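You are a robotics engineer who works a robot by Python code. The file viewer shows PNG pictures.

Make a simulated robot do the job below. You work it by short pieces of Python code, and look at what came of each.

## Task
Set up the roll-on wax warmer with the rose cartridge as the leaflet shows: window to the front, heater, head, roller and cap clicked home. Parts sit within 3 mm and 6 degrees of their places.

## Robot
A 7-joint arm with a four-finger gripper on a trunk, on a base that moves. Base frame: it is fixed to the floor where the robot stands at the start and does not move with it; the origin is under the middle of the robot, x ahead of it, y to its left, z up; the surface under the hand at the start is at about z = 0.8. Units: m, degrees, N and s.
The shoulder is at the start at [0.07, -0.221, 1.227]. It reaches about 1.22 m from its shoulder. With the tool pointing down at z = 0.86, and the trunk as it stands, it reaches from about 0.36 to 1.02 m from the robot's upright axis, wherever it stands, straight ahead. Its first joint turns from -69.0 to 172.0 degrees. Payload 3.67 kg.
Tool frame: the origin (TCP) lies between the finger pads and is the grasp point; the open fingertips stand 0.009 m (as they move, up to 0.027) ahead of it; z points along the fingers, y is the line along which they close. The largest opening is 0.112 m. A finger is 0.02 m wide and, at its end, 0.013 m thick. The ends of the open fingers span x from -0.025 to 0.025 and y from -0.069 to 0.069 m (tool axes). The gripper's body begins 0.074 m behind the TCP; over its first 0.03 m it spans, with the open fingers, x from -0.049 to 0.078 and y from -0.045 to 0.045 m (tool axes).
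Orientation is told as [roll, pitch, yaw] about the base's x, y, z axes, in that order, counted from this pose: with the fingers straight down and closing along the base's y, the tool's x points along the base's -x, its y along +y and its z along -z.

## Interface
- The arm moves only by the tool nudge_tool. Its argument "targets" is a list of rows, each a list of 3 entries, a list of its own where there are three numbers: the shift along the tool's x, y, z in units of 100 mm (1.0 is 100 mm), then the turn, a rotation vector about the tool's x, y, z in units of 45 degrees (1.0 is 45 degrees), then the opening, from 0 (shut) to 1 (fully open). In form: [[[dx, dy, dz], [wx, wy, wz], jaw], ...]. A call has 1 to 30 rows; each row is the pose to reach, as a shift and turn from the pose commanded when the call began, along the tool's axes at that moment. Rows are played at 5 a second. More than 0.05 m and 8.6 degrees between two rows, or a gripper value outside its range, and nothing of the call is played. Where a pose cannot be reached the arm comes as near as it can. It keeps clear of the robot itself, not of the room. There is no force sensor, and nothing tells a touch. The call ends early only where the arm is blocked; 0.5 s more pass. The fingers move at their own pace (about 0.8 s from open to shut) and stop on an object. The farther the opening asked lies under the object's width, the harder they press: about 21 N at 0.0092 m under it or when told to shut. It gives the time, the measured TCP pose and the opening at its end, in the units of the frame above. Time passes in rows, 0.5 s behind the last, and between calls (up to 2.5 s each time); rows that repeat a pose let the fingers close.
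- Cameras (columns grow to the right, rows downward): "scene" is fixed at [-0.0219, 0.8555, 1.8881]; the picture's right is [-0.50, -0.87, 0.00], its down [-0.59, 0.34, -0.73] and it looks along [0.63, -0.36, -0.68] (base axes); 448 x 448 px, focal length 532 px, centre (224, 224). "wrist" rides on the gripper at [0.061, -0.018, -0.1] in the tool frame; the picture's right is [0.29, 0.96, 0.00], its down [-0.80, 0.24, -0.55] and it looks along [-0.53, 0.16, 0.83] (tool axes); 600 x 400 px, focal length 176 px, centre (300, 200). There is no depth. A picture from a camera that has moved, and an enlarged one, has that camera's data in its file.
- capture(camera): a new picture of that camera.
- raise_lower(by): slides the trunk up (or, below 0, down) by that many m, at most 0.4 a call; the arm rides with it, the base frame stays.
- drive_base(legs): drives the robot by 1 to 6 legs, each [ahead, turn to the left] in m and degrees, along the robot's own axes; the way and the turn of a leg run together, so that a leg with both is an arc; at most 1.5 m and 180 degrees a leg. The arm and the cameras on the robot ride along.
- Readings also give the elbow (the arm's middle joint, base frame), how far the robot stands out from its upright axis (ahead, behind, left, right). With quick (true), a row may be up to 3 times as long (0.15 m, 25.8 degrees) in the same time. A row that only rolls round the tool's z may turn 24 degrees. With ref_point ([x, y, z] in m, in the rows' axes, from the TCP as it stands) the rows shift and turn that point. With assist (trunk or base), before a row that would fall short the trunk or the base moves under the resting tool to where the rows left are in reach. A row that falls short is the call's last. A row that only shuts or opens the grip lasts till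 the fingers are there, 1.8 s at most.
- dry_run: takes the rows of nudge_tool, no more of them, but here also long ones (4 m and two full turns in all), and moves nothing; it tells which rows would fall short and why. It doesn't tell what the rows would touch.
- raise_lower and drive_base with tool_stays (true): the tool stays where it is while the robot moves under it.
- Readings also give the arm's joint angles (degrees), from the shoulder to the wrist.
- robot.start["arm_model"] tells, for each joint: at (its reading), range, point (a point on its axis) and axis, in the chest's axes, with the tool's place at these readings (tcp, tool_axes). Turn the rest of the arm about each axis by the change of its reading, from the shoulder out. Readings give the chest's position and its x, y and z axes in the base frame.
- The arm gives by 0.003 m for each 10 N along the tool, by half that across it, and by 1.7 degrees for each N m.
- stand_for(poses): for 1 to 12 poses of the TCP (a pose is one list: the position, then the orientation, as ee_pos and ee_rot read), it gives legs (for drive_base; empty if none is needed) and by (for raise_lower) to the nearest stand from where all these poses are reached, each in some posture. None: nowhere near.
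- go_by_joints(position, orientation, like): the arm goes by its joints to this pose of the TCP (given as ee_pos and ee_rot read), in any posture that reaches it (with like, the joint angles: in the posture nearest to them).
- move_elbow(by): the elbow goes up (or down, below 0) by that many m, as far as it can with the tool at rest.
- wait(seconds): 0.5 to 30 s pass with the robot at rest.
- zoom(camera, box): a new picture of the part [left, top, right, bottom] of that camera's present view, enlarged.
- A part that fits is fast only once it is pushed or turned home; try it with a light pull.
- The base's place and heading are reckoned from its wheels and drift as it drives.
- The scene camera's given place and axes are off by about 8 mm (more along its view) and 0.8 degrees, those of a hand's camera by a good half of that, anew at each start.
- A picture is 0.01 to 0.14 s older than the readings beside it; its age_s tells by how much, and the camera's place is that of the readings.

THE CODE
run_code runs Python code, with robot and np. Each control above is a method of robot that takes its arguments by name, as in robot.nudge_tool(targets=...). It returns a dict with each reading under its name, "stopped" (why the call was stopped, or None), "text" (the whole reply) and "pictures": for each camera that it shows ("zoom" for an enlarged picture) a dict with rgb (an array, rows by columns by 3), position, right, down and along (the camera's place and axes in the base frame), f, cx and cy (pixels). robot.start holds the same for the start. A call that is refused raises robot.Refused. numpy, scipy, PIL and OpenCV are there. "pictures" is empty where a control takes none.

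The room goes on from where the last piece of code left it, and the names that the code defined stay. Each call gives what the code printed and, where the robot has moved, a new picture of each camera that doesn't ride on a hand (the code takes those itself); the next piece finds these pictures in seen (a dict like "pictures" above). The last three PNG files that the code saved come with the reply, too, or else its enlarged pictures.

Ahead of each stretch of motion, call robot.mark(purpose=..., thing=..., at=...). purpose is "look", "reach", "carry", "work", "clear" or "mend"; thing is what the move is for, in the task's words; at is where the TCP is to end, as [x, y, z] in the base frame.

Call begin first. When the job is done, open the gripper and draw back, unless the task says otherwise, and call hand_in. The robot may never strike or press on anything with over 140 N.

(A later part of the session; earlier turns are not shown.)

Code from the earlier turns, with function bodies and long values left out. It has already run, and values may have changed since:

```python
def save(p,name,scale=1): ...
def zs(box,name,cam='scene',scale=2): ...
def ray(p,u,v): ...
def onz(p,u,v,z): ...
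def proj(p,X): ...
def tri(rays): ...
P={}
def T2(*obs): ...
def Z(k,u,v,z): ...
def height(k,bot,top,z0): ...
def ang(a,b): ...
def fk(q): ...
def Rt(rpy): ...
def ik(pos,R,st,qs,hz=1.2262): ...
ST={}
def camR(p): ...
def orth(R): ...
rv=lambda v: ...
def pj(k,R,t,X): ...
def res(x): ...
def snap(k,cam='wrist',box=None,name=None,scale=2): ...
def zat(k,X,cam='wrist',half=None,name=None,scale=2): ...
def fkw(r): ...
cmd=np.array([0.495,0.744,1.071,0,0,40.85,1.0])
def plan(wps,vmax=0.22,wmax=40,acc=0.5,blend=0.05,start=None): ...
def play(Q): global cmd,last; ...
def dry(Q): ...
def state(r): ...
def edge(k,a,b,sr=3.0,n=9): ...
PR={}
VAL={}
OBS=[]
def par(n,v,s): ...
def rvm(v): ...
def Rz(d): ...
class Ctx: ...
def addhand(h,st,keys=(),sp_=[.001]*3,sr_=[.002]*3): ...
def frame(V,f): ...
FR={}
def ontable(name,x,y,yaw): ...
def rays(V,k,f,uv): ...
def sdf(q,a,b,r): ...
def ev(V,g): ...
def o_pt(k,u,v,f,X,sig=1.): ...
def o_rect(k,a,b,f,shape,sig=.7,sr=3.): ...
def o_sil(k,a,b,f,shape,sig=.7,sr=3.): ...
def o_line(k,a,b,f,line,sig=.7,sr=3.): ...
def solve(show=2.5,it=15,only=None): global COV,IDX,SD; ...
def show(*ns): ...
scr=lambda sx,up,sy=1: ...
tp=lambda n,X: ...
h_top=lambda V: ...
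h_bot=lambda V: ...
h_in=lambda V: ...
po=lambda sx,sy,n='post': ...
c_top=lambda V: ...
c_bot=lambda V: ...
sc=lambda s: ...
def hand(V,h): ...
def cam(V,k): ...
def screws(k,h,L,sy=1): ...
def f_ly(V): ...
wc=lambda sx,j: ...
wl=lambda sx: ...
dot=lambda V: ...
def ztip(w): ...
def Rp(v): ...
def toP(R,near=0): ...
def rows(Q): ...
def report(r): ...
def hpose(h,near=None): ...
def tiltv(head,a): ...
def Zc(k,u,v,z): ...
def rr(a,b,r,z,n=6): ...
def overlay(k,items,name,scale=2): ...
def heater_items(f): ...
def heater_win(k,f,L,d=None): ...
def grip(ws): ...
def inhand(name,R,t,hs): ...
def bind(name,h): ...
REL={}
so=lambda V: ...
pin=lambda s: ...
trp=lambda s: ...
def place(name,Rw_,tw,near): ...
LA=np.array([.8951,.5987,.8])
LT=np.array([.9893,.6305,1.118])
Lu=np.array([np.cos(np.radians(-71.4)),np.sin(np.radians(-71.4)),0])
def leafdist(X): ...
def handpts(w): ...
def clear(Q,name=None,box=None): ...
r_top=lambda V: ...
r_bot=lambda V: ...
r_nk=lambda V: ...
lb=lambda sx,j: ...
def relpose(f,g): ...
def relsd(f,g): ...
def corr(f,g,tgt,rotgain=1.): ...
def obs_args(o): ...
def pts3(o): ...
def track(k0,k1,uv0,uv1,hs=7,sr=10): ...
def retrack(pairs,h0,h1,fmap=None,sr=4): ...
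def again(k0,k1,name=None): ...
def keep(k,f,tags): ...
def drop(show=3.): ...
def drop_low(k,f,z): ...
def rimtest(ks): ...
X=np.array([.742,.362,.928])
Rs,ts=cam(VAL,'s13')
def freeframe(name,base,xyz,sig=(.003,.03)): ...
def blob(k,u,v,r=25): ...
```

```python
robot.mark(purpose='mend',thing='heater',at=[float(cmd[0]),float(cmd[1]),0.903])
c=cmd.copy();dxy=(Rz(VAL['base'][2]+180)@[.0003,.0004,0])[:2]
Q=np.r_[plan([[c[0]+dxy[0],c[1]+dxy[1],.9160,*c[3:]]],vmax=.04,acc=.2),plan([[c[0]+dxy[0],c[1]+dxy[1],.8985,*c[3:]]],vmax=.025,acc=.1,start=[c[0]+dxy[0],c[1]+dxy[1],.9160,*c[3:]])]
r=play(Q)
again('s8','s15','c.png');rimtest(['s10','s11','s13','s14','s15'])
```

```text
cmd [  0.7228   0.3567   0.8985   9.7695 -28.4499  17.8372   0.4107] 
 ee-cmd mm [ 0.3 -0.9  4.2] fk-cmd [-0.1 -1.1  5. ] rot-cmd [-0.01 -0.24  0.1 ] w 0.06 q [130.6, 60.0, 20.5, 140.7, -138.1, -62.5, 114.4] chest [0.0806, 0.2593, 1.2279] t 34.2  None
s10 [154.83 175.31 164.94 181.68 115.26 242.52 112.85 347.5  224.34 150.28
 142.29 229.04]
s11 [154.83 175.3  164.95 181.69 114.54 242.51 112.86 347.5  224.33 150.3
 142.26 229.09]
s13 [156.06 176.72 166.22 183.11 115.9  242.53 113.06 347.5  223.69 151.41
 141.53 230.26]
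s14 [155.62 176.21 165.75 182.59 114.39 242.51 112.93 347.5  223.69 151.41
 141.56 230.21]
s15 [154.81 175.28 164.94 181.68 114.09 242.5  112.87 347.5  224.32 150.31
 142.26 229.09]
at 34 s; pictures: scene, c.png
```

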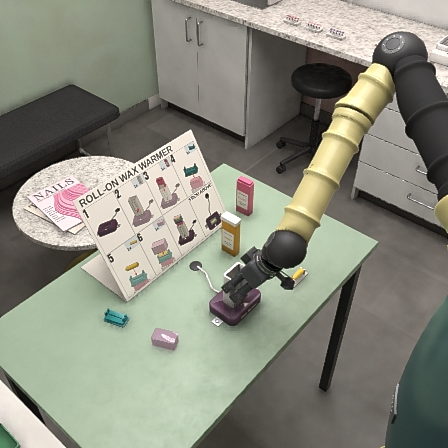

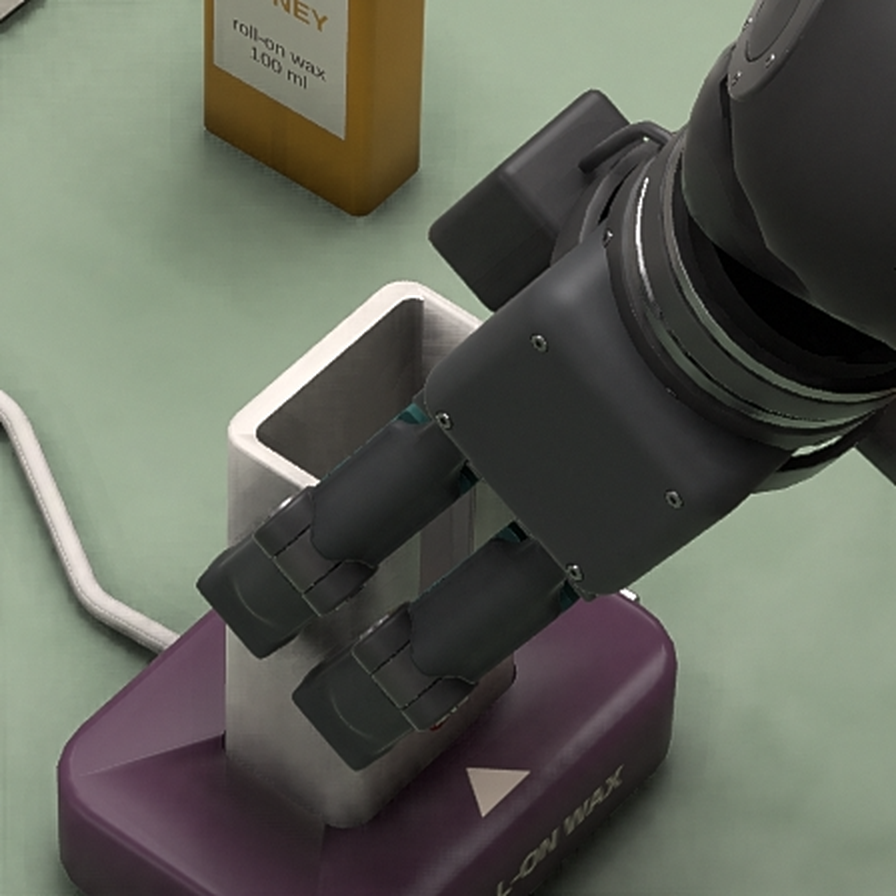

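```python
par('hfloor',.02,.02)
o_rect('w2_heater',(540,353),(620,372),'heater',lambda V:[*V['hi'],.004,V['hfloor'][0]],2,4)
solve(only=['hfloor']);show('hfloor')
# floor seen through the window of the lying heater
overlay('w6_heater',[('gh@6',rr(*VAL['hi'],.004,z),c) for z,c in [(.015,(255,0,0)),(.02,(0,255,0)),(.025,(0,0,255)),(.03,(255,255,0))]],'a.png')
overlay('w2_heater',[('heater',rr(*VAL['hi'],.004,z),c) for z,c in [(.015,(255,0,0)),(.02,(0,255,0)),(.025,(0,0,255)),(.03,(255,255,0))]],'b.png')
Rc_=Zc('w7_rose',1113,320,.803);print(Rc_,(Rc_-LA)@Lu,(np.r_[VAL['rose'][:2],.8]-LA)@Lu,(np.r_[VAL['rose'][:2],.8]-LA)@np.cross([0,0,1],Lu))
print('honey',Zc('s_rose',277,688,.927))
snap('sl',"scene",[166,208,196,238],name='c.png')
```

```text
iters 2 rms 0.25 2
hfloor [0.0196] +- [0.0022]
[1.0292 0.2018 0.803 ] 0.41890129182165503 0.48206806307313643 -0.007669923526713597
honey [0.9185 0.2666 0.927 ]
at 34 s; pictures: a.png, b.png, c.png
```

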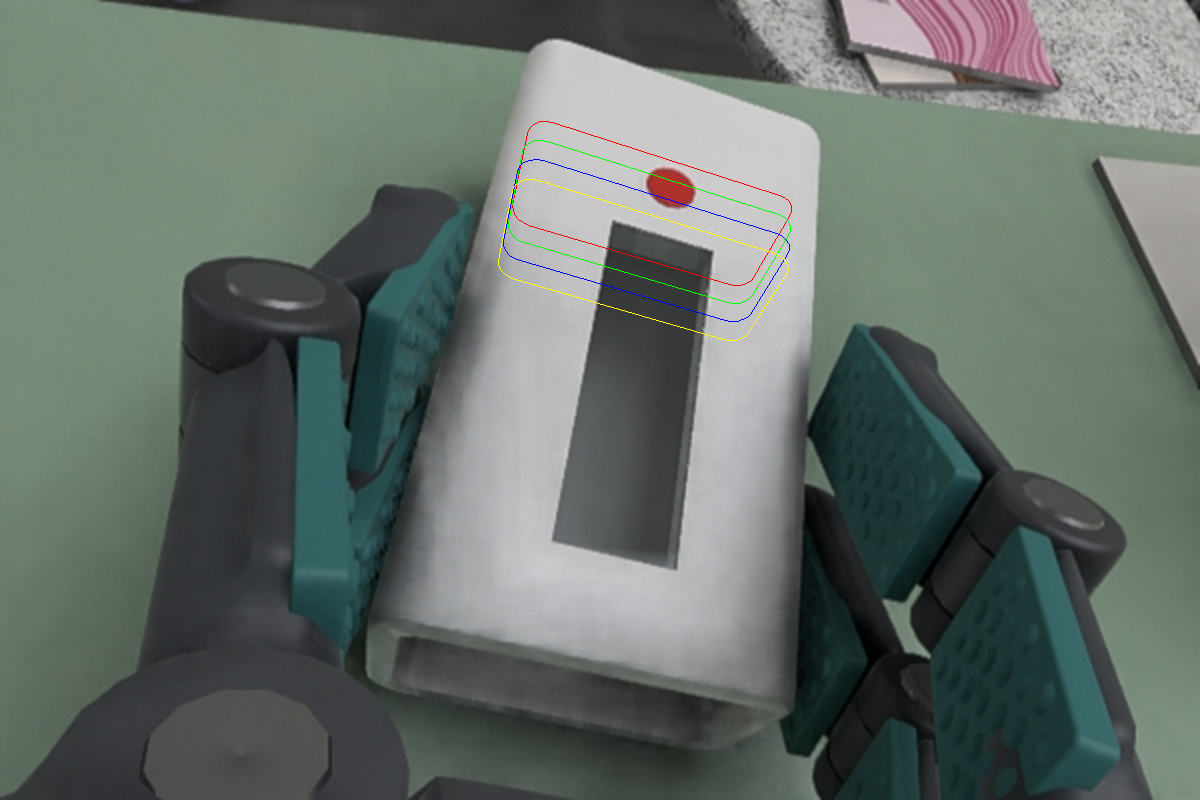

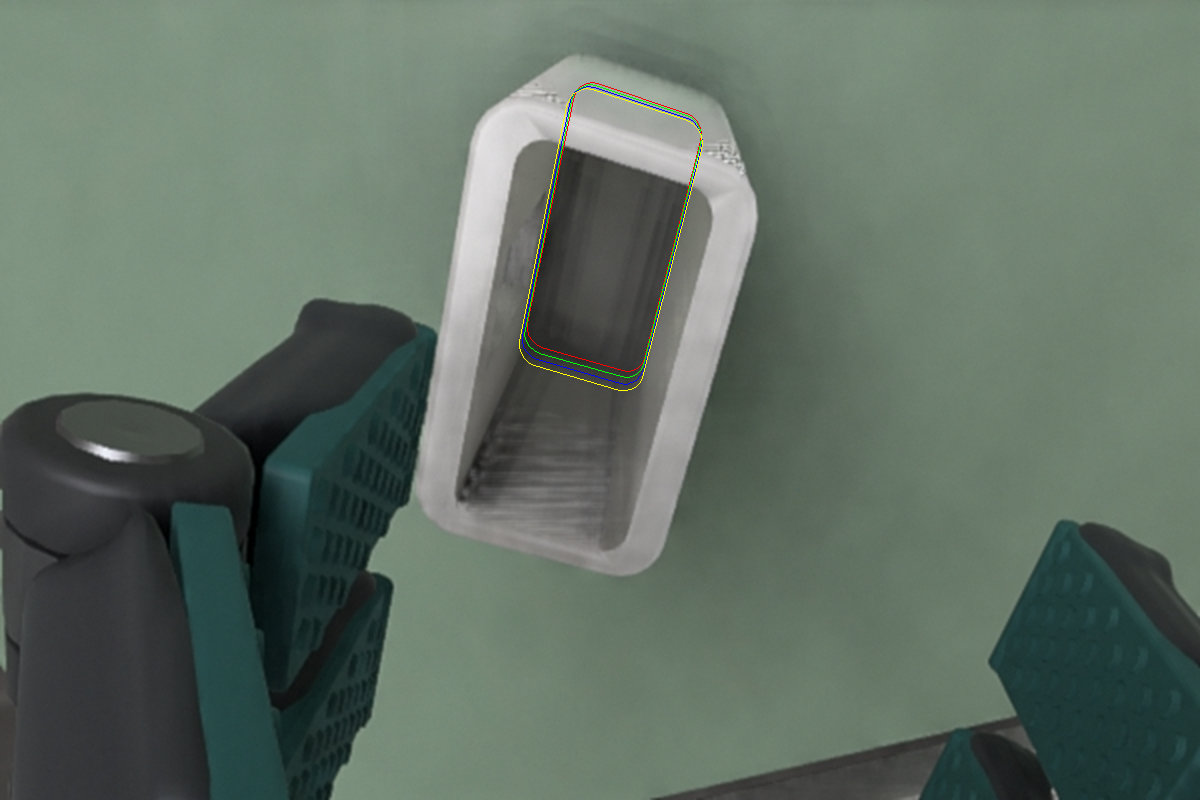

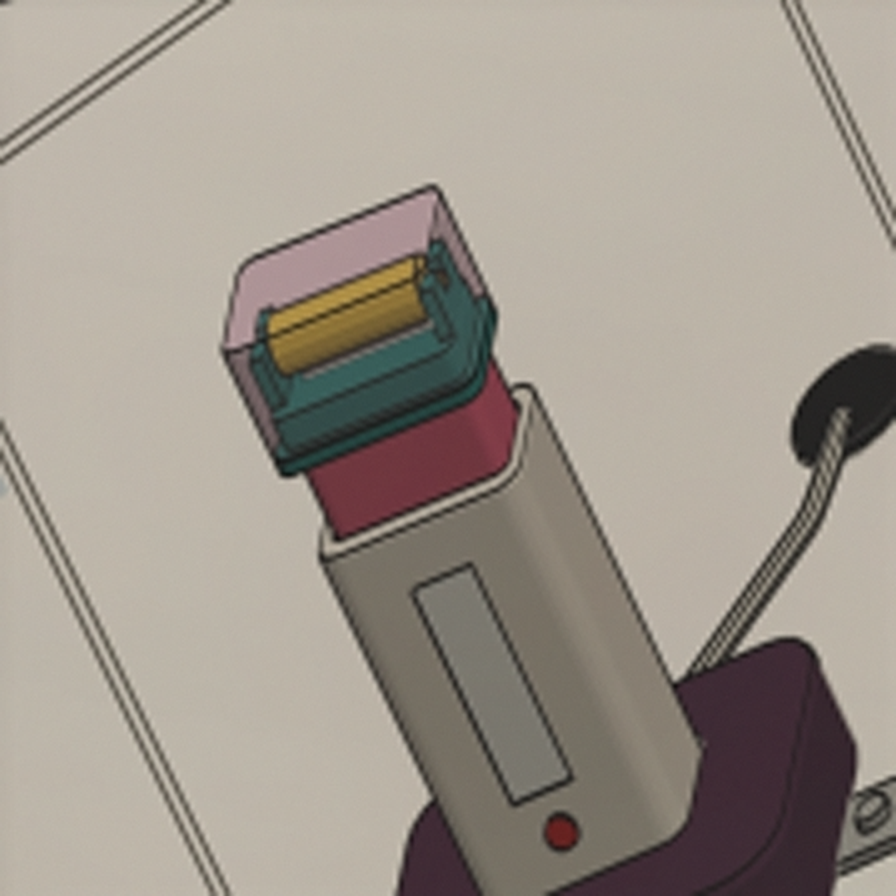

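```python
def leafdist(X):
    e=(LT-LA);L=np.linalg.norm(e);e=e/L;d=X-LA;a=np.clip(d@Lu,0,.42);b=np.clip(d@e,0,L)
    return np.linalg.norm(d-a[:,None]*Lu-b[:,None]*e,axis=1).min()
c=cmd.copy();ro=VAL['rose']
Q0=np.array([[c[0],c[1],.9020,*c[3:6],.8]])
Q1=np.array([[c[0],c[1],.9020,*c[3:6],.8]])
Q2=plan([[c[0]+.005,c[1]+.0016,.995,*(c[3:5]*.5),c[5],.8,.13],[.89,.22,1.03,0,0,20,.6],[ro[0],ro[1],1.02,0,0,ro[2]-180,.5],[ro[0],ro[1],.972,0,0,ro[2]-180,.5,.1]],start=Q1[0],blend=.04)
Q=np.r_[[[*c[:6],.8]],Q2];o=clear(Q);d=dry(Q);print(np.round(Q[:9],3))
```

```text
leaflet [0.228 0.231 0.237 0.243 0.245 0.234 0.215 0.196 0.177 0.156 0.129 0.102
 0.073 0.051 0.043 0.038 0.035]
lowest [0.87  0.883 0.909 0.936 0.96  0.977 0.984 0.991 0.998 1.004 1.003 1.
 0.998 0.993 0.976 0.956 0.947]
17 every row is in reach
[[  0.723   0.357   0.898   9.77  -28.45   17.837   0.8  ]
 [  0.723   0.357   0.912   9.261 -26.97   17.837   0.8  ]
 [  0.725   0.357   0.936   7.972 -23.215  17.837   0.8  ]
 [  0.726   0.358   0.962   6.627 -19.298  17.84    0.8  ]
 [  0.734   0.352   0.985   5.269 -15.345  17.926   0.792]
 [  0.757   0.333   1.001   3.99  -11.621  18.233   0.763]
 [  0.79    0.305   1.008   3.011  -8.769  18.667   0.723]
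 [  0.823   0.278   1.015   2.032  -5.918  19.1     0.683]
 [  0.855   0.25    1.022   1.053  -3.067  19.534   0.643]]
at 34 s; pictures: scene
```

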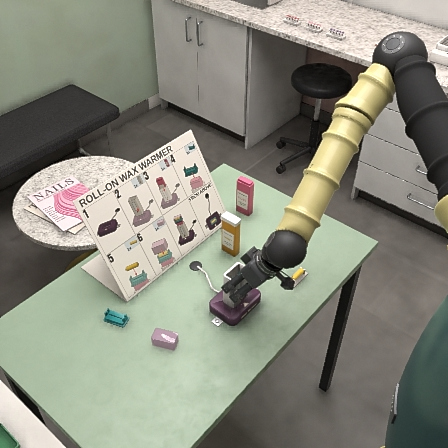

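```python
robot.mark(purpose='clear',thing='heater',at=list(map(float,c[:3])))
r=play([[*c[:6],.8]])
robot.mark(purpose='reach',thing='rose cartridge',at=[float(ro[0]),float(ro[1]),0.925])
r=play(Q2)
snap('w16',name='a.png');snap('w16_rose',box=[215,85,395,205],name='b.png')
zat('s16',[1.04,.14,.95],'scene',half=45,name='c.png')
again('s8','s16h');rimtest(['s10','s15','s16h'])
```

```text
cmd [  0.7228   0.3567   0.8985   9.7695 -28.4499  17.8372   0.8   ] 
 ee-cmd mm [ 0.4 -0.7  0.4] fk-cmd [-0.8 -0.8  0.4] rot-cmd [0.33 0.08 0.03] w 0.0902 q [130.1, 60.2, 20.5, 140.6, -138.6, -62.1, 114.6] chest [0.081, 0.2598, 1.2275] t 35.0  None
cmd [ 1.0416  0.1394  0.972   0.      0.     21.0009  0.5   ] 
 ee-cmd mm [-1.1 -0.5 -2.2] fk-cmd [ 0.  -0.9 -1.5] rot-cmd [0.02 0.22 0.3 ] w 0.0563 q [148.2, 71.0, 11.4, 89.9, -72.9, -69.2, 23.5] chest [0.0854, 0.256, 1.2257] t 39.7  None
s10 [154.83 175.31 164.94 181.68 115.26 242.52 112.85 347.5  224.34 150.28
 142.29 229.04]
s15 [154.81 175.28 164.94 181.68 114.09 242.5  112.87 347.5  224.32 150.31
 142.26 229.09]
s16h [154.77 175.24 164.88 181.62 116.09 242.53 112.87 347.5  224.36 150.24
 142.26 229.09]
at 40 s; pictures: scene, a.png, b.png, c.png
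```

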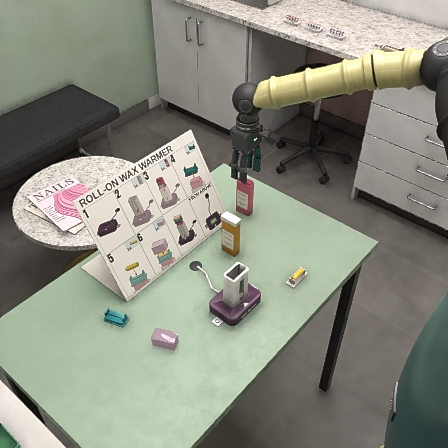

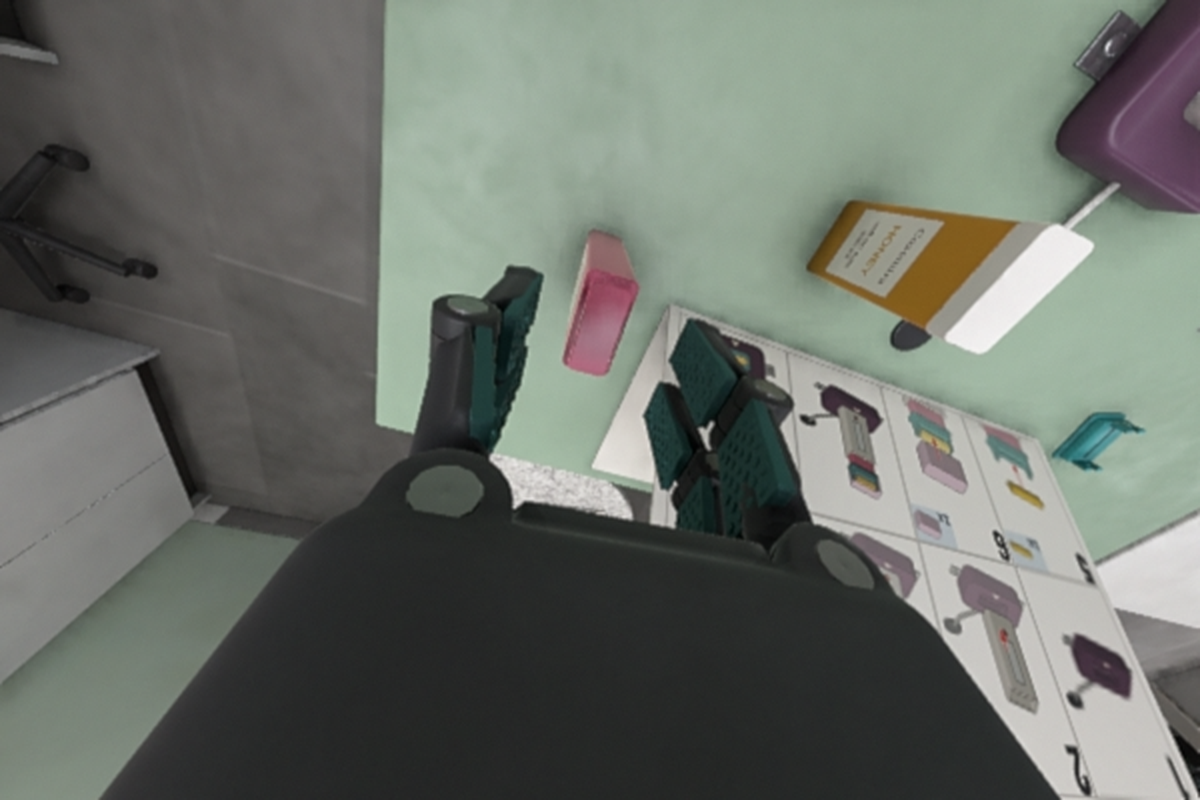

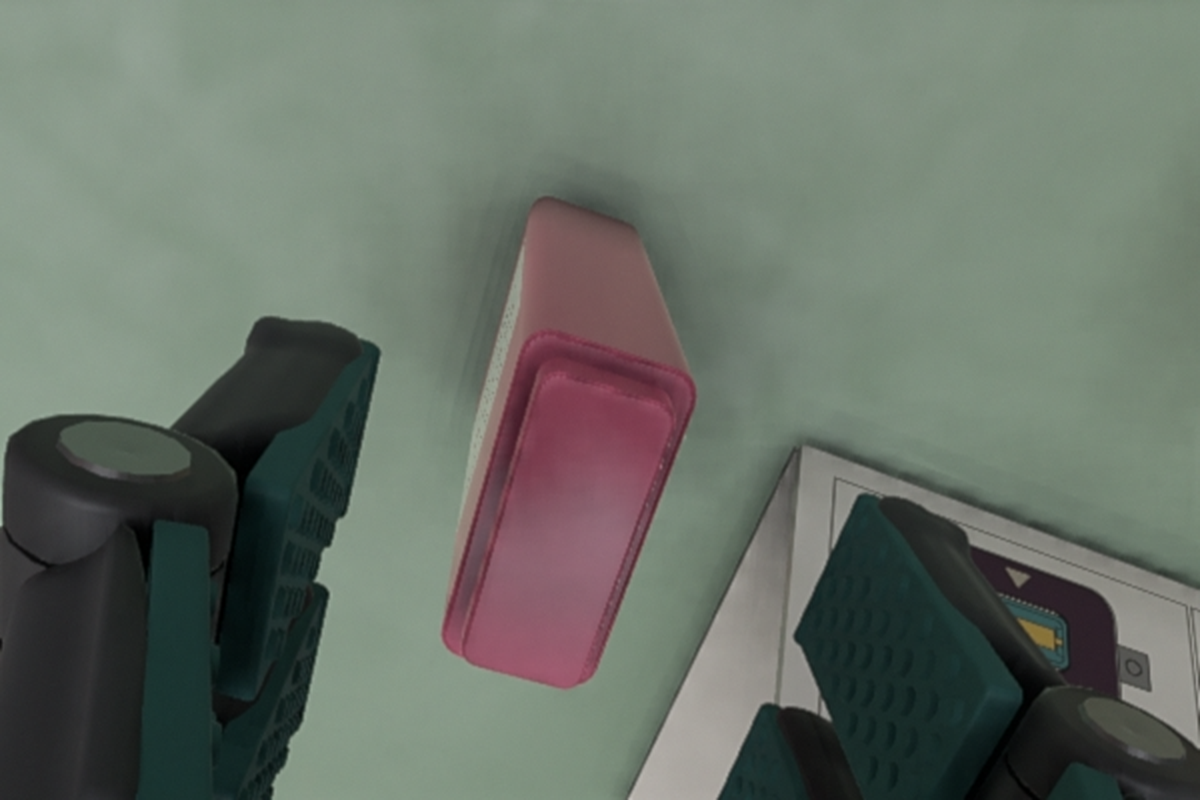

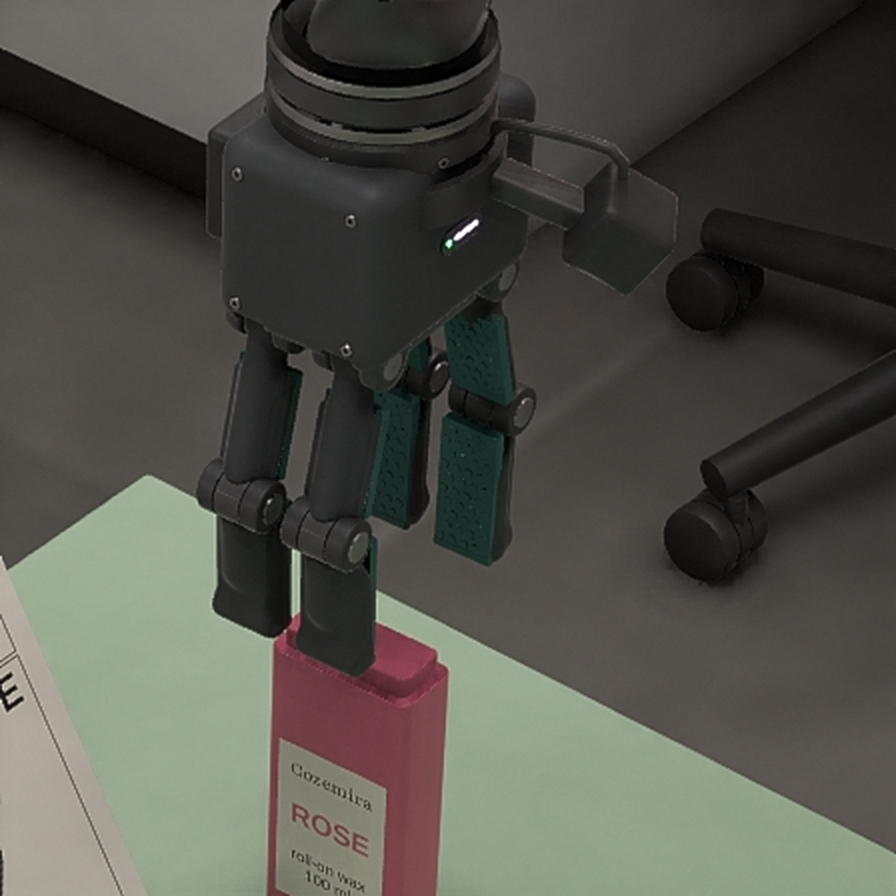

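```python
addhand('16',ST['w16'],['w16','w16_rose'])
OBS[:]=[o for o in OBS if o['f'] not in('q14','q11')]
screws('s16','H16',[(237,174),(350,221),(235,303),(346,350)])
k='w16_rose'
for a,b in [((690,410),(605,655)),((570,336),(675,369))]: o_rect(k,a,b,'rose',r_top,1.5,2)
o_rect(k,(480,667),(555,687),'rose',r_nk,1);o_rect(k,(533,395),(470,630),'rose',r_nk,1.5,2)
o_rect(k,(560,200),(620,222),'rose',r_bot,1);o_rect(k,(524,235),(460,520),'rose',r_bot,1.5);o_sil(k,(640,238),(688,365),'rose',r_top,1)
par('tip16',[.028,.0253],[.001,.01])
for u,v,X in [(381,348,[.025,-1]),(346,516,[.005,-1]),(329,592,[-.005,-1]),(862,494,[.025,1]),(794,636,[.005,1]),(762,705,[-.005,1])]: o_pt(k,u,v,'H16',tp('tip16',X),2.)
for u,v,X in [(490,565,[.025,-1]),(434,541,[.005,-1])]: o_pt('s16',u,v,'H16',tp('tip16',X),2.)
par('lf2',[1.029,.202,.803],.02)
# heater in its seat
par('hz',.0137,.002);FR['hs']=lambda V:(Rz(V['base'][2]+180),np.array([*V['base'][:2],V['zt'][0]+V['hz'][0]]))
for o in [o for o in OBS if o['f']=='q10']:
    c_=obs_args(o)
    if o['tag']=='pt': o_pt(o['k'],*(o['uv'][0]*2),'hs',c_['X'],1.)
    else: {'rect':o_rect,'sil':o_sil}[o['tag']](o['k'],o['uv'][0]*2,o['uv'][1]*2,'hs',c_['shape'],max(1,c_['sig']),0)
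OBS[:]=[o for o in OBS if o['f']!='q10']
solve();show('mount','zt','rose','rd','rn','tip16','hz','hi','hd');print(hpose('16'),hpose('16')-cmd[:6]);print(relpose('rose','H16'))
snap('s16_heater','scene',[200,250,275,325],name='a.png')
```

```text
iters 15 rms 1.38 628
  res 255 s9 base rect [247. 761. 321. 811.] [-2.6 -2.6]
  res 294 w16_rose rose rect [523. 235. 454. 519.] [ 0.1 32.5]
mount [ 0.0011 -0.0024 -0.0064 -0.0124 -0.0004 -0.0043] +- [0.0003 0.0002 0.0006 0.0011 0.0011 0.0011]
zt [0.8003] +- [0.0006]
rose [  1.041    0.1385 201.1351] +- [0.0007 0.0006 0.3721]
rd [0.0507 0.0253 0.0044 0.115 ] +- [0.0006 0.0004 0.0006 0.0014]
rn [0.0443 0.0188 0.0033 0.1239] +- [0.0005 0.0005 0.0015 0.0003]
tip16 [0.0285 0.0243] +- [0.0002 0.0007]
hz [0.0139] +- [0.0004]
hi [0.0524 0.0264] +- [0.0003 0.0002]
hd [0.0595 0.0376 0.0062 0.1145] +- [0.0002 0.0002 0.0004 0.0003]
[ 1.0412  0.1384  0.9703 -0.0289  0.2668 21.2666] [-0.0003 -0.001  -0.0017 -0.0289  0.2668  0.2657]
(array([-0.0006, -0.    ,  0.17  ]), array([-179.9307,   -0.2593,    0.1314]))
at 40 s; pictures: a.png
```

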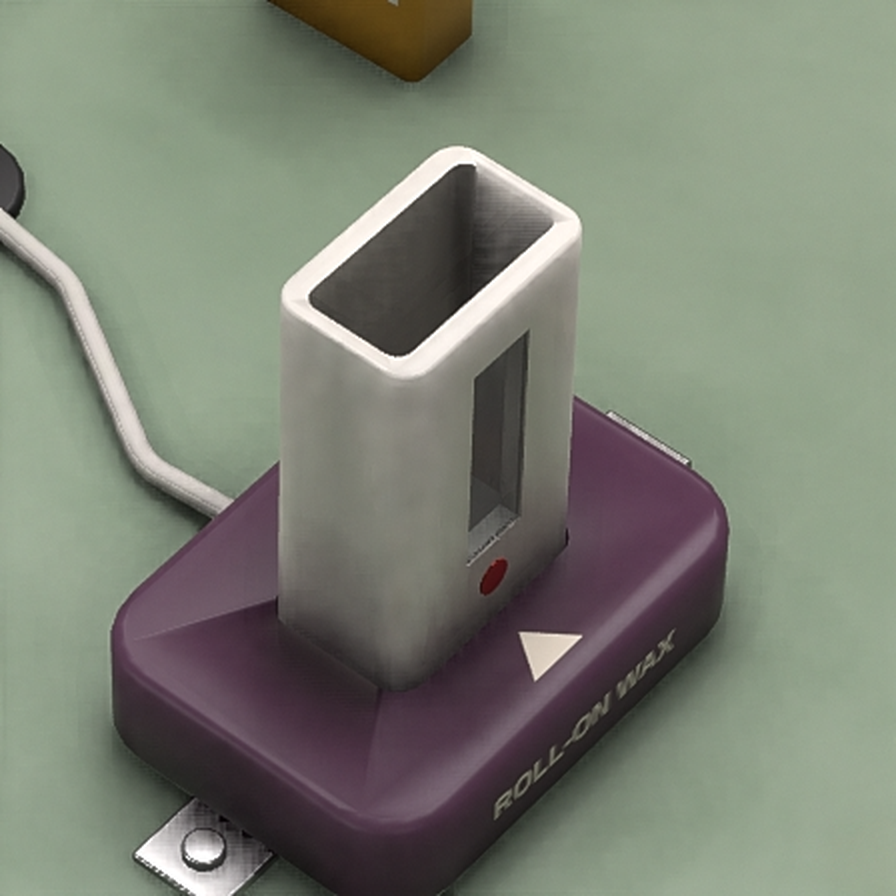

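```python
drop(2.55);k='s16_heater'
for a,b in [((320,283),(450,170)),((485,172),(545,211)),((545,235),(415,347)),((320,312),(380,350))]: o_rect(k,a,b,'hs',h_in,.7)
for a,b in [((295,275),(430,155)),((485,153),(565,204))]: o_rect(k,a,b,'hs',h_top,.7)
o_sil(k,(281,310),(278,590),'hs',h_top);o_sil(k,(582,240),(568,520),'hs',h_top);o_pt(k,493,577,'hs',dot)
solve();show('rose','rd','hi');off=hpose('16')-cmd[:6]
G=np.r_[VAL['rose'][:2],VAL['zt'][0]+.097+.0265,0,0,VAL['rose'][2]-180];gc=G-off;print(gc)
robot.mark(purpose='reach',thing='rose cartridge',at=list(map(float,G[:3])))
r=play(plan([[*gc,.5]],vmax=.06,acc=.2))
again('w16_rose','w17_rose','b.png');again('s16','s17','c.png');addhand('17',ST['s17'],['w17_rose'])
```

```text
dropped 2
iters 15 rms 0.48 642
rose [  1.041    0.1385 201.2092] +- [0.0007 0.0006 0.368 ]
rd [0.0501 0.0253 0.004  0.1145] +- [0.0006 0.0004 0.0006 0.0014]
hi [0.0526 0.0263] +- [0.0003 0.0002]
[ 1.0413  0.1394  0.9254 -0.0063 -0.2185 20.9411]
cmd [ 1.0413  0.1394  0.9254 -0.0063 -0.2185 20.9411  0.5   ] 
 ee-cmd mm [-2.1 -0.9  0.1] fk-cmd [-0.5 -0.9  0.5] rot-cmd [ 0.21 -0.03 -0.14] w 0.0563 q [143.5, 71.0, 11.9, 90.5, -74.1, -64.3, 25.2] chest [0.0894, 0.2523, 1.2285] t 42.0  None
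at 42 s; pictures: scene, b.png, c.png
```

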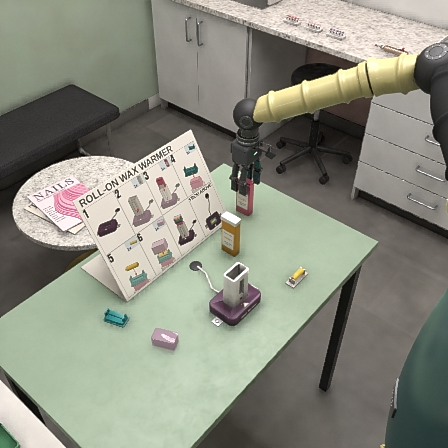

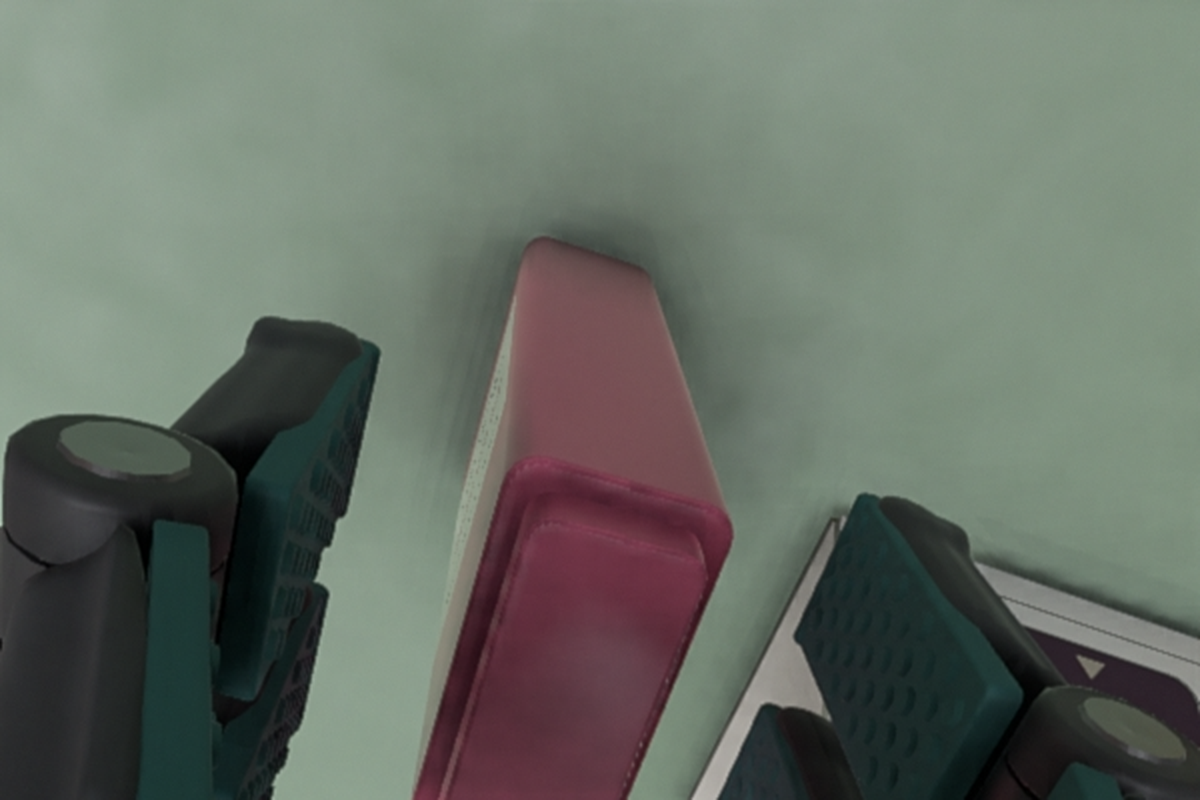

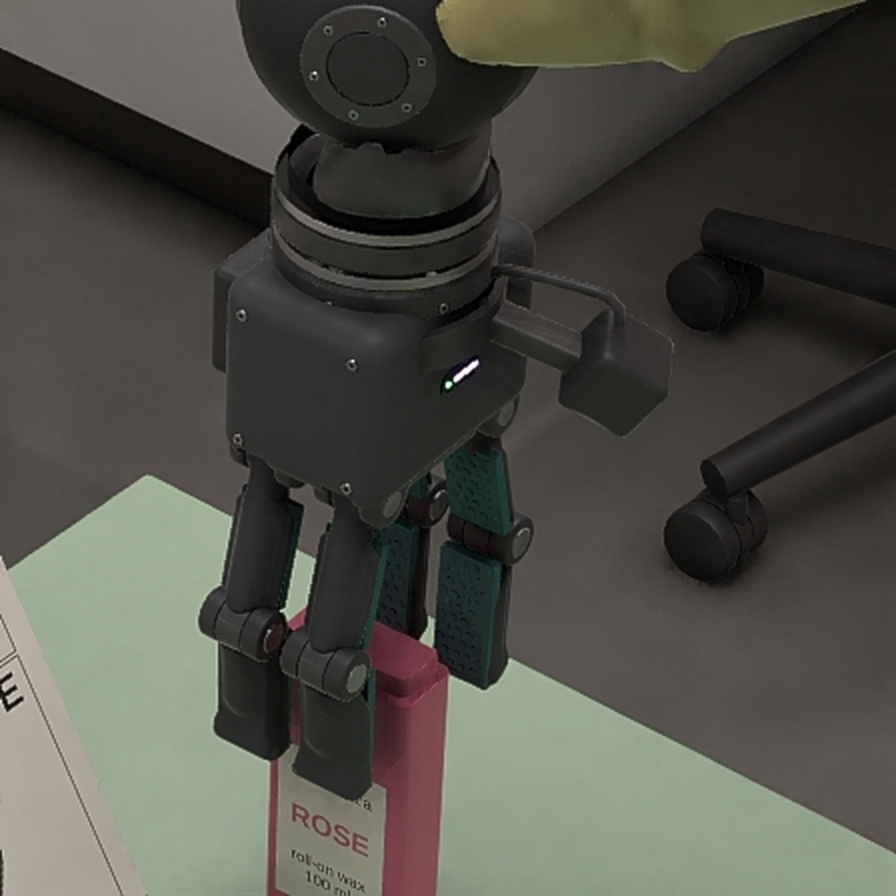

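```python
screws('s17','H17',[(241,315),(352,365),(237,440),(346,488)])
k='w17_rose'
o_rect(k,(560,240),(635,265),'rose',r_bot,1);o_sil(k,(655,280),(725,505),'rose',r_top,1);o_rect(k,(725,560),(635,785),'rose',r_top,1.5);o_rect(k,(555,460),(700,503),'rose',r_top,2);o_rect(k,(518,280),(435,660),'rose',r_bot,1.5)
solve();print(relpose('rose','H17'));show('rd')
r=grip([.032,.024,.013])
again('w16_rose','w18_rose','b.png');again('s16','s18','c.png');addhand('18',ST['s18'],['w18_rose'])
```

```text
iters 15 rms 2.1 660
  res 329 w17_rose rose rect [516. 280. 437. 660.] [ 0.1 52.6]
(array([-0.0009, -0.0006,  0.1249]), array([-179.9325,    0.3358,   -0.2621]))
rd [0.0509 0.0251 0.0044 0.116 ] +- [0.0005 0.0004 0.0005 0.0009]
cmd [ 1.0413  0.1394  0.9254 -0.0063 -0.2185 20.9411  0.1161] 
 ee-cmd mm [-1.9 -0.4 -0.1] fk-cmd [-2.5 -1.3 -0.3] rot-cmd [ 0.3   0.01 -0.14] w 0.0253 q [142.7, 71.2, 12.2, 89.6, -73.4, -64.1, 24.2] chest [0.0832, 0.2575, 1.2286] t 43.9  None
at 44 s; pictures: scene, b.png, c.png
```

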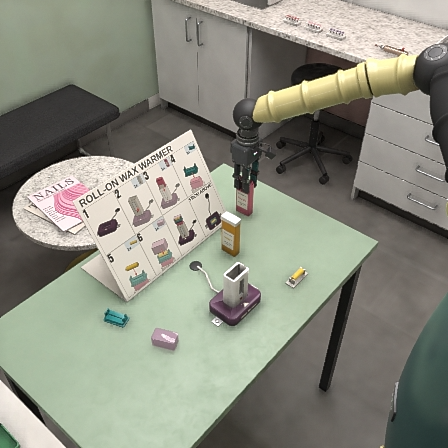

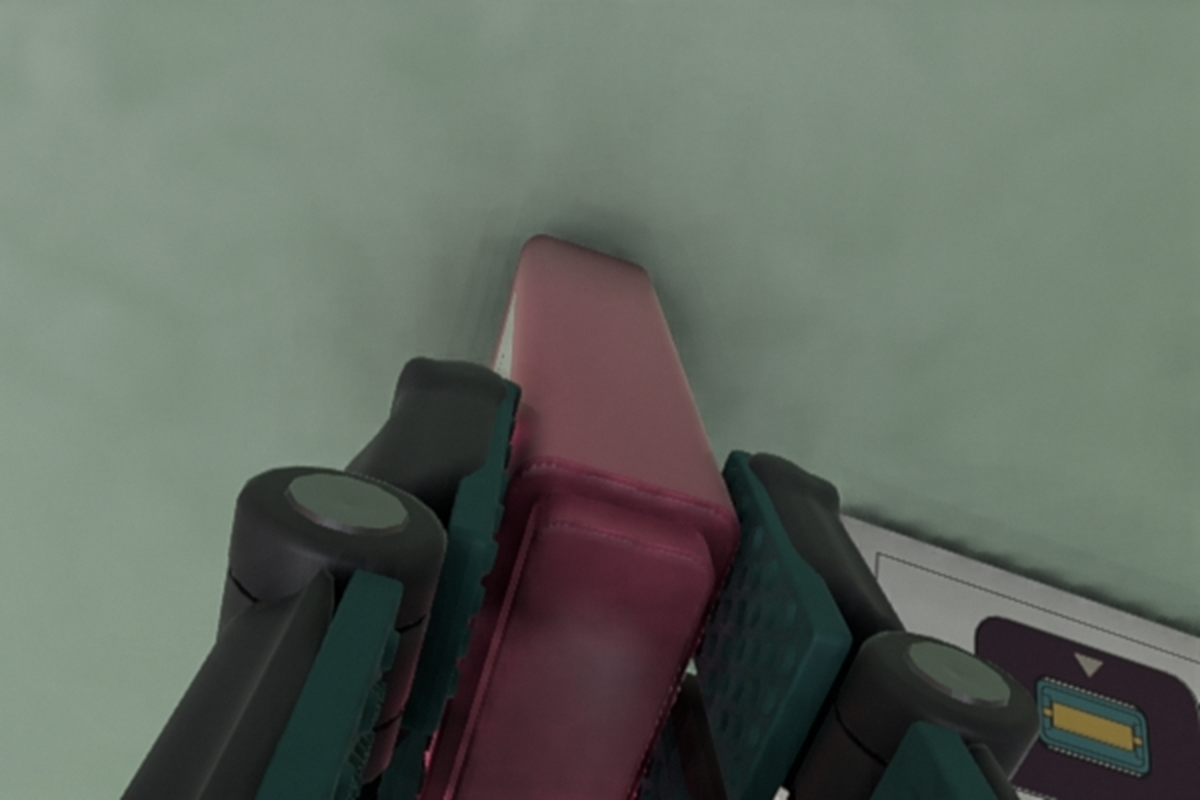

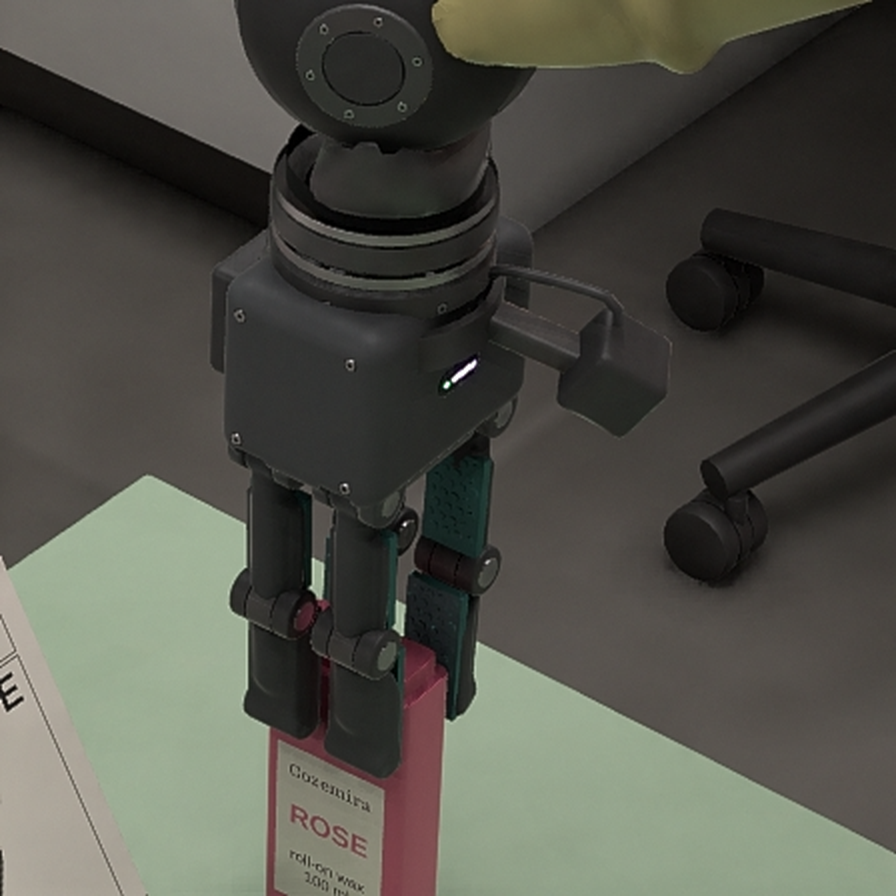

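```python
drop(5)
screws('s18','H18',[(239,316),(350,365),(236,439),(344,488)])
Rh,th=hand(VAL,'17');Rl,tl=frame(VAL,'rose');inhand('gr',Rh.T@Rl,Rh.T@(tl-th),['18'])
PR['gr']=(np.zeros(6),np.array([.002]*3+[.01]*3))
k='w18_rose';f='gr@18'
o_rect(k,(560,237),(632,263),f,r_bot,1);o_sil(k,(653,278),(720,465),f,r_top,1);o_rect(k,(560,463),(705,507),f,r_top,2);o_rect(k,(517,275),(496,355),f,r_bot,1.5)
o_sil('s18',(270,740),(267,880),f,r_top);o_sil('s18',(444,725),(434,880),f,r_top)
solve();show('gr');print(REL['gr'](VAL))
Rb=Rz(VAL['base'][2]+180);cb=np.r_[VAL['base'][:2],0];zrim=VAL['zt'][0]+VAL['hz'][0]+VAL['hd'][3]
T=place('gr',Rb,cb+[0,0,zrim+.012],108);print(T,zrim);j=cmd[6]
Qc=plan([[cmd[0]-.003,cmd[1]-.002,1.0,*cmd[3:6],j,.15],[.90,.165,1.09,0,0,55,j],[T[0],T[1],1.095,*T[3:],j],[*T,j,.08]],blend=.05)
o=clear(Qc,'gr',np.r_[rr(*r_top(VAL)),rr(*r_bot(VAL))]);d=dry(Qc)
if 'every row' in d['text']:
    robot.mark(purpose='carry',thing='rose cartridge',at=list(map(float,T[:3]-[0,0,.105])))
    r=play(Qc)
    snap('w19',name='a.png');snap('w19_rose',box=[240,90,375,180],name='b.png')
    zat('s19',[.742,.362,.965],'scene',half=42,name='c.png')
```

```text
dropped 1
iters 15 rms 0.48 678
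gr [ 0.0007 -0.0001 -0.0009  0.0086  0.0024  0.0032] +- [0.0003 0.0003 0.0013 0.0042 0.0033 0.009 ]
(array([[ 1.    , -0.0014, -0.0083],
       [-0.0014, -1.    ,  0.0098],
       [-0.0083, -0.0098, -0.9999]]), array([-0.0002, -0.0007,  0.124 ]))
[  0.7427   0.361    1.0648   0.2784   0.6808 107.907 ] 0.9287739663489708
leaflet [0.03  0.039 0.049 0.052 0.073 0.1   0.13  0.154 0.17  0.184 0.198 0.213
 0.228 0.241 0.247 0.243 0.241]
lowest [0.81  0.837 0.865 0.892 0.912 0.933 0.952 0.963 0.967 0.967 0.968 0.969
 0.97  0.971 0.965 0.95  0.941]
17 every row is in reach
cmd [  0.7427   0.361    1.0648   0.2784   0.6808 107.907    0.1161] 
 ee-cmd mm [-1.3 -2.  -1.3] fk-cmd [-1.2 -1.3 -0.8] rot-cmd [ 0.3   0.13 -0.3 ] w 0.0253 q [141.9, 67.0, 37.1, 126.4, -76.4, -76.4, -17.9] chest [0.082, 0.2603, 1.2288] t 48.3  None
at 48 s; pictures: scene, a.png, b.png, c.png
```

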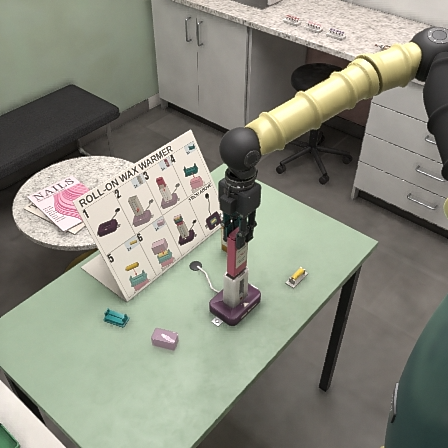

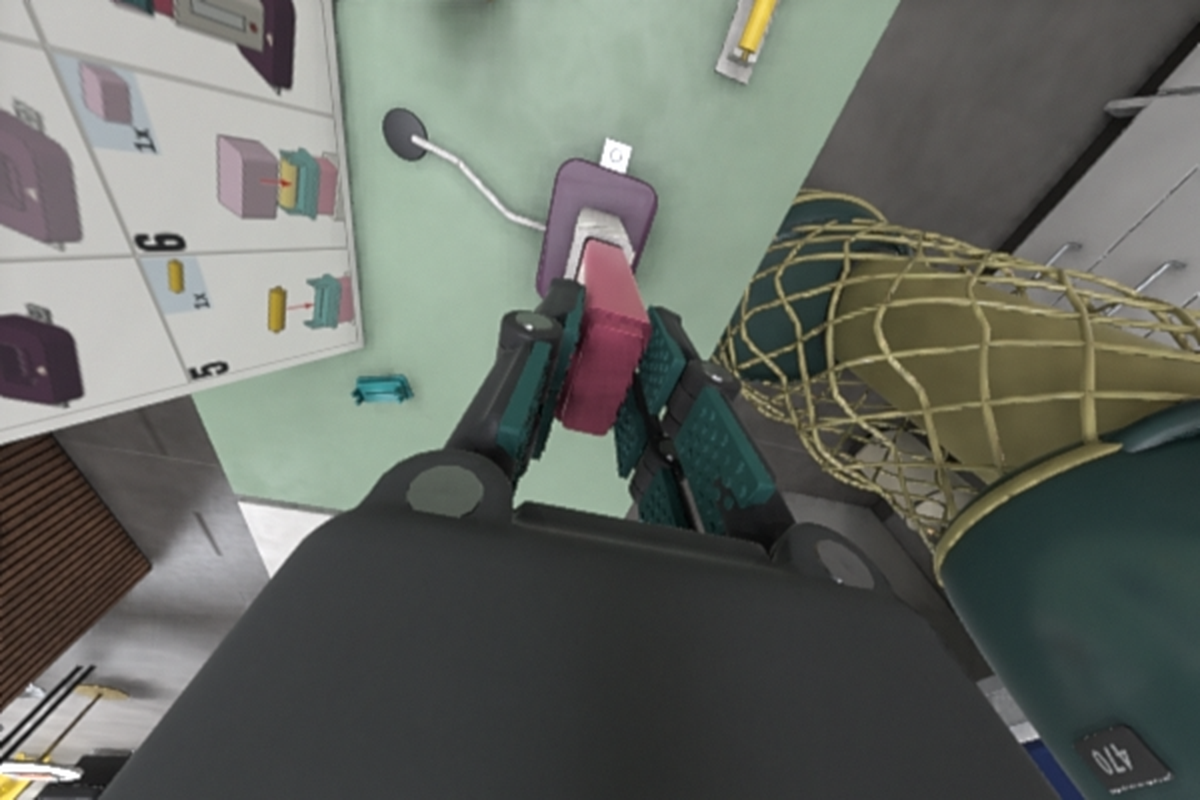

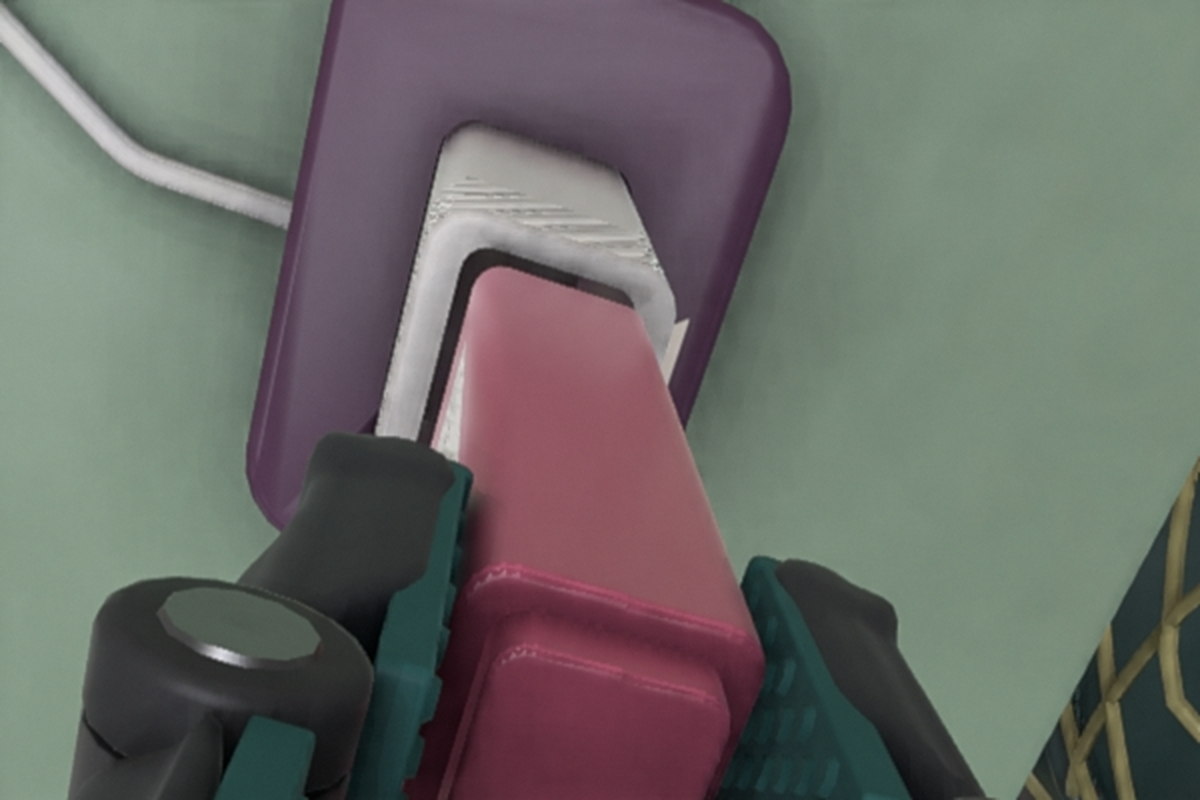

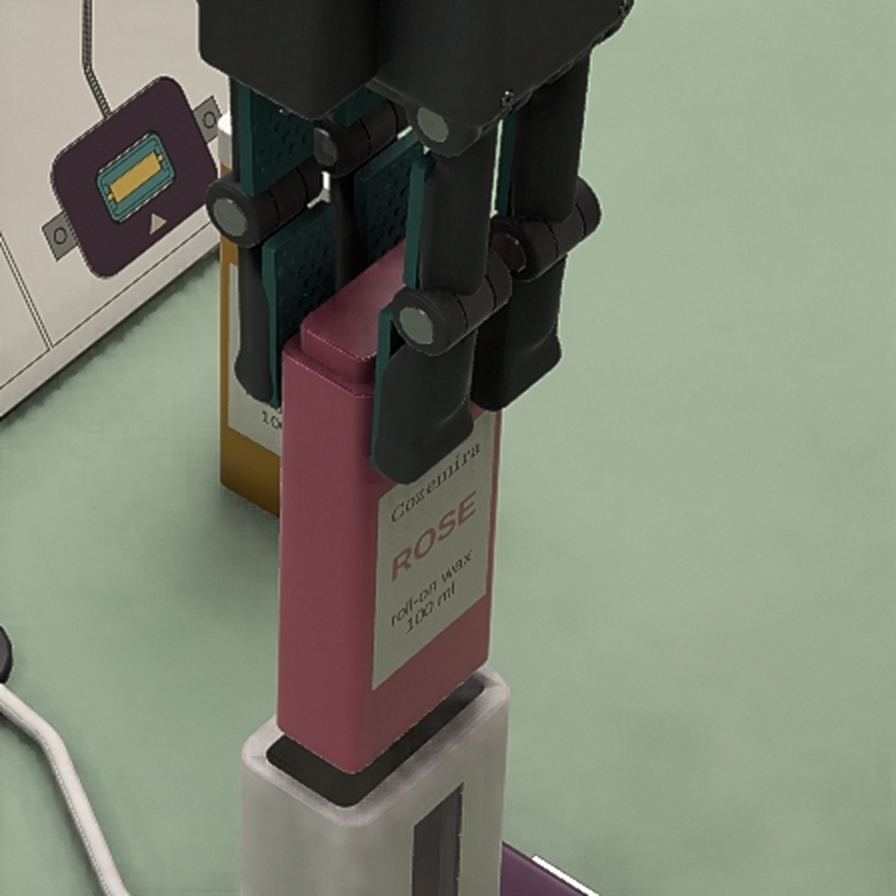

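```python
snap('w19_roller',box=[325,0,425,67],name='a.png');snap('w19_head',box=[140,160,240,227],name='b.png');snap('w19_base',box=[255,60,355,127],name='c.png')
addhand('19',ST['w19'],[k for k in P if k.startswith('w19')]);bind('gr','19');f='gr@19'
k='w19_rose'
o_rect(k,(515,269),(615,302),f,r_bot,.7);o_sil(k,(645,325),(740,590),f,r_top,1);o_rect(k,(466,315),(435,430),f,r_bot,1)
o_rect(k,(505,251),(610,286),'hs',h_in,.7);o_rect(k,(456,285),(422,425),'hs',h_in,.7)
k='s19'
o_pt(k,372,690,f,lb(-1,1));o_pt(k,486,593,f,lb(1,1));o_pt(k,507,99,'H19',scr(-1,0),.7)
o_sil(k,(282,360),(277,720),f,r_top);o_sil(k,(499,420),(490,650),f,r_top)
o_rect(k,(287,738),(338,768),f,r_bot,.7);o_rect(k,(372,765),(480,668),f,r_bot,.7)
o_rect(k,(278,768),(330,801),'hs',h_in,.7);o_rect(k,(365,800),(475,698),'hs',h_in,.7)
o_rect(k,(308,318),(395,248),f,r_nk,1.5);o_rect(k,(312,337),(350,357),f,r_nk,1.5)
solve();print(relpose(f,'hs'),relsd(f,'hs'));show('rd','hi','gr');print(hpose('19')-cmd[:6])
```

```text
iters 15 rms 0.49 710
(array([ 0.0007, -0.0013,  0.1252]), array([-0.0078,  0.3474, -0.4268])) [0.0002 0.0002 0.0005 0.1531 0.1606 0.3234]
rd [0.0508 0.0251 0.0042 0.1168] +- [0.0004 0.0003 0.0004 0.0008]
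hi [0.0525 0.0263] +- [0.0002 0.0002]
gr [ 0.0006 -0.0005 -0.0005  0.0111  0.0018  0.0051] +- [0.0002 0.0002 0.0007 0.0026 0.0024 0.0055]
[-0.0008 -0.0018 -0.0009  0.2563  0.2324 -0.3077]
at 48 s; pictures: a.png, b.png, c.png
```

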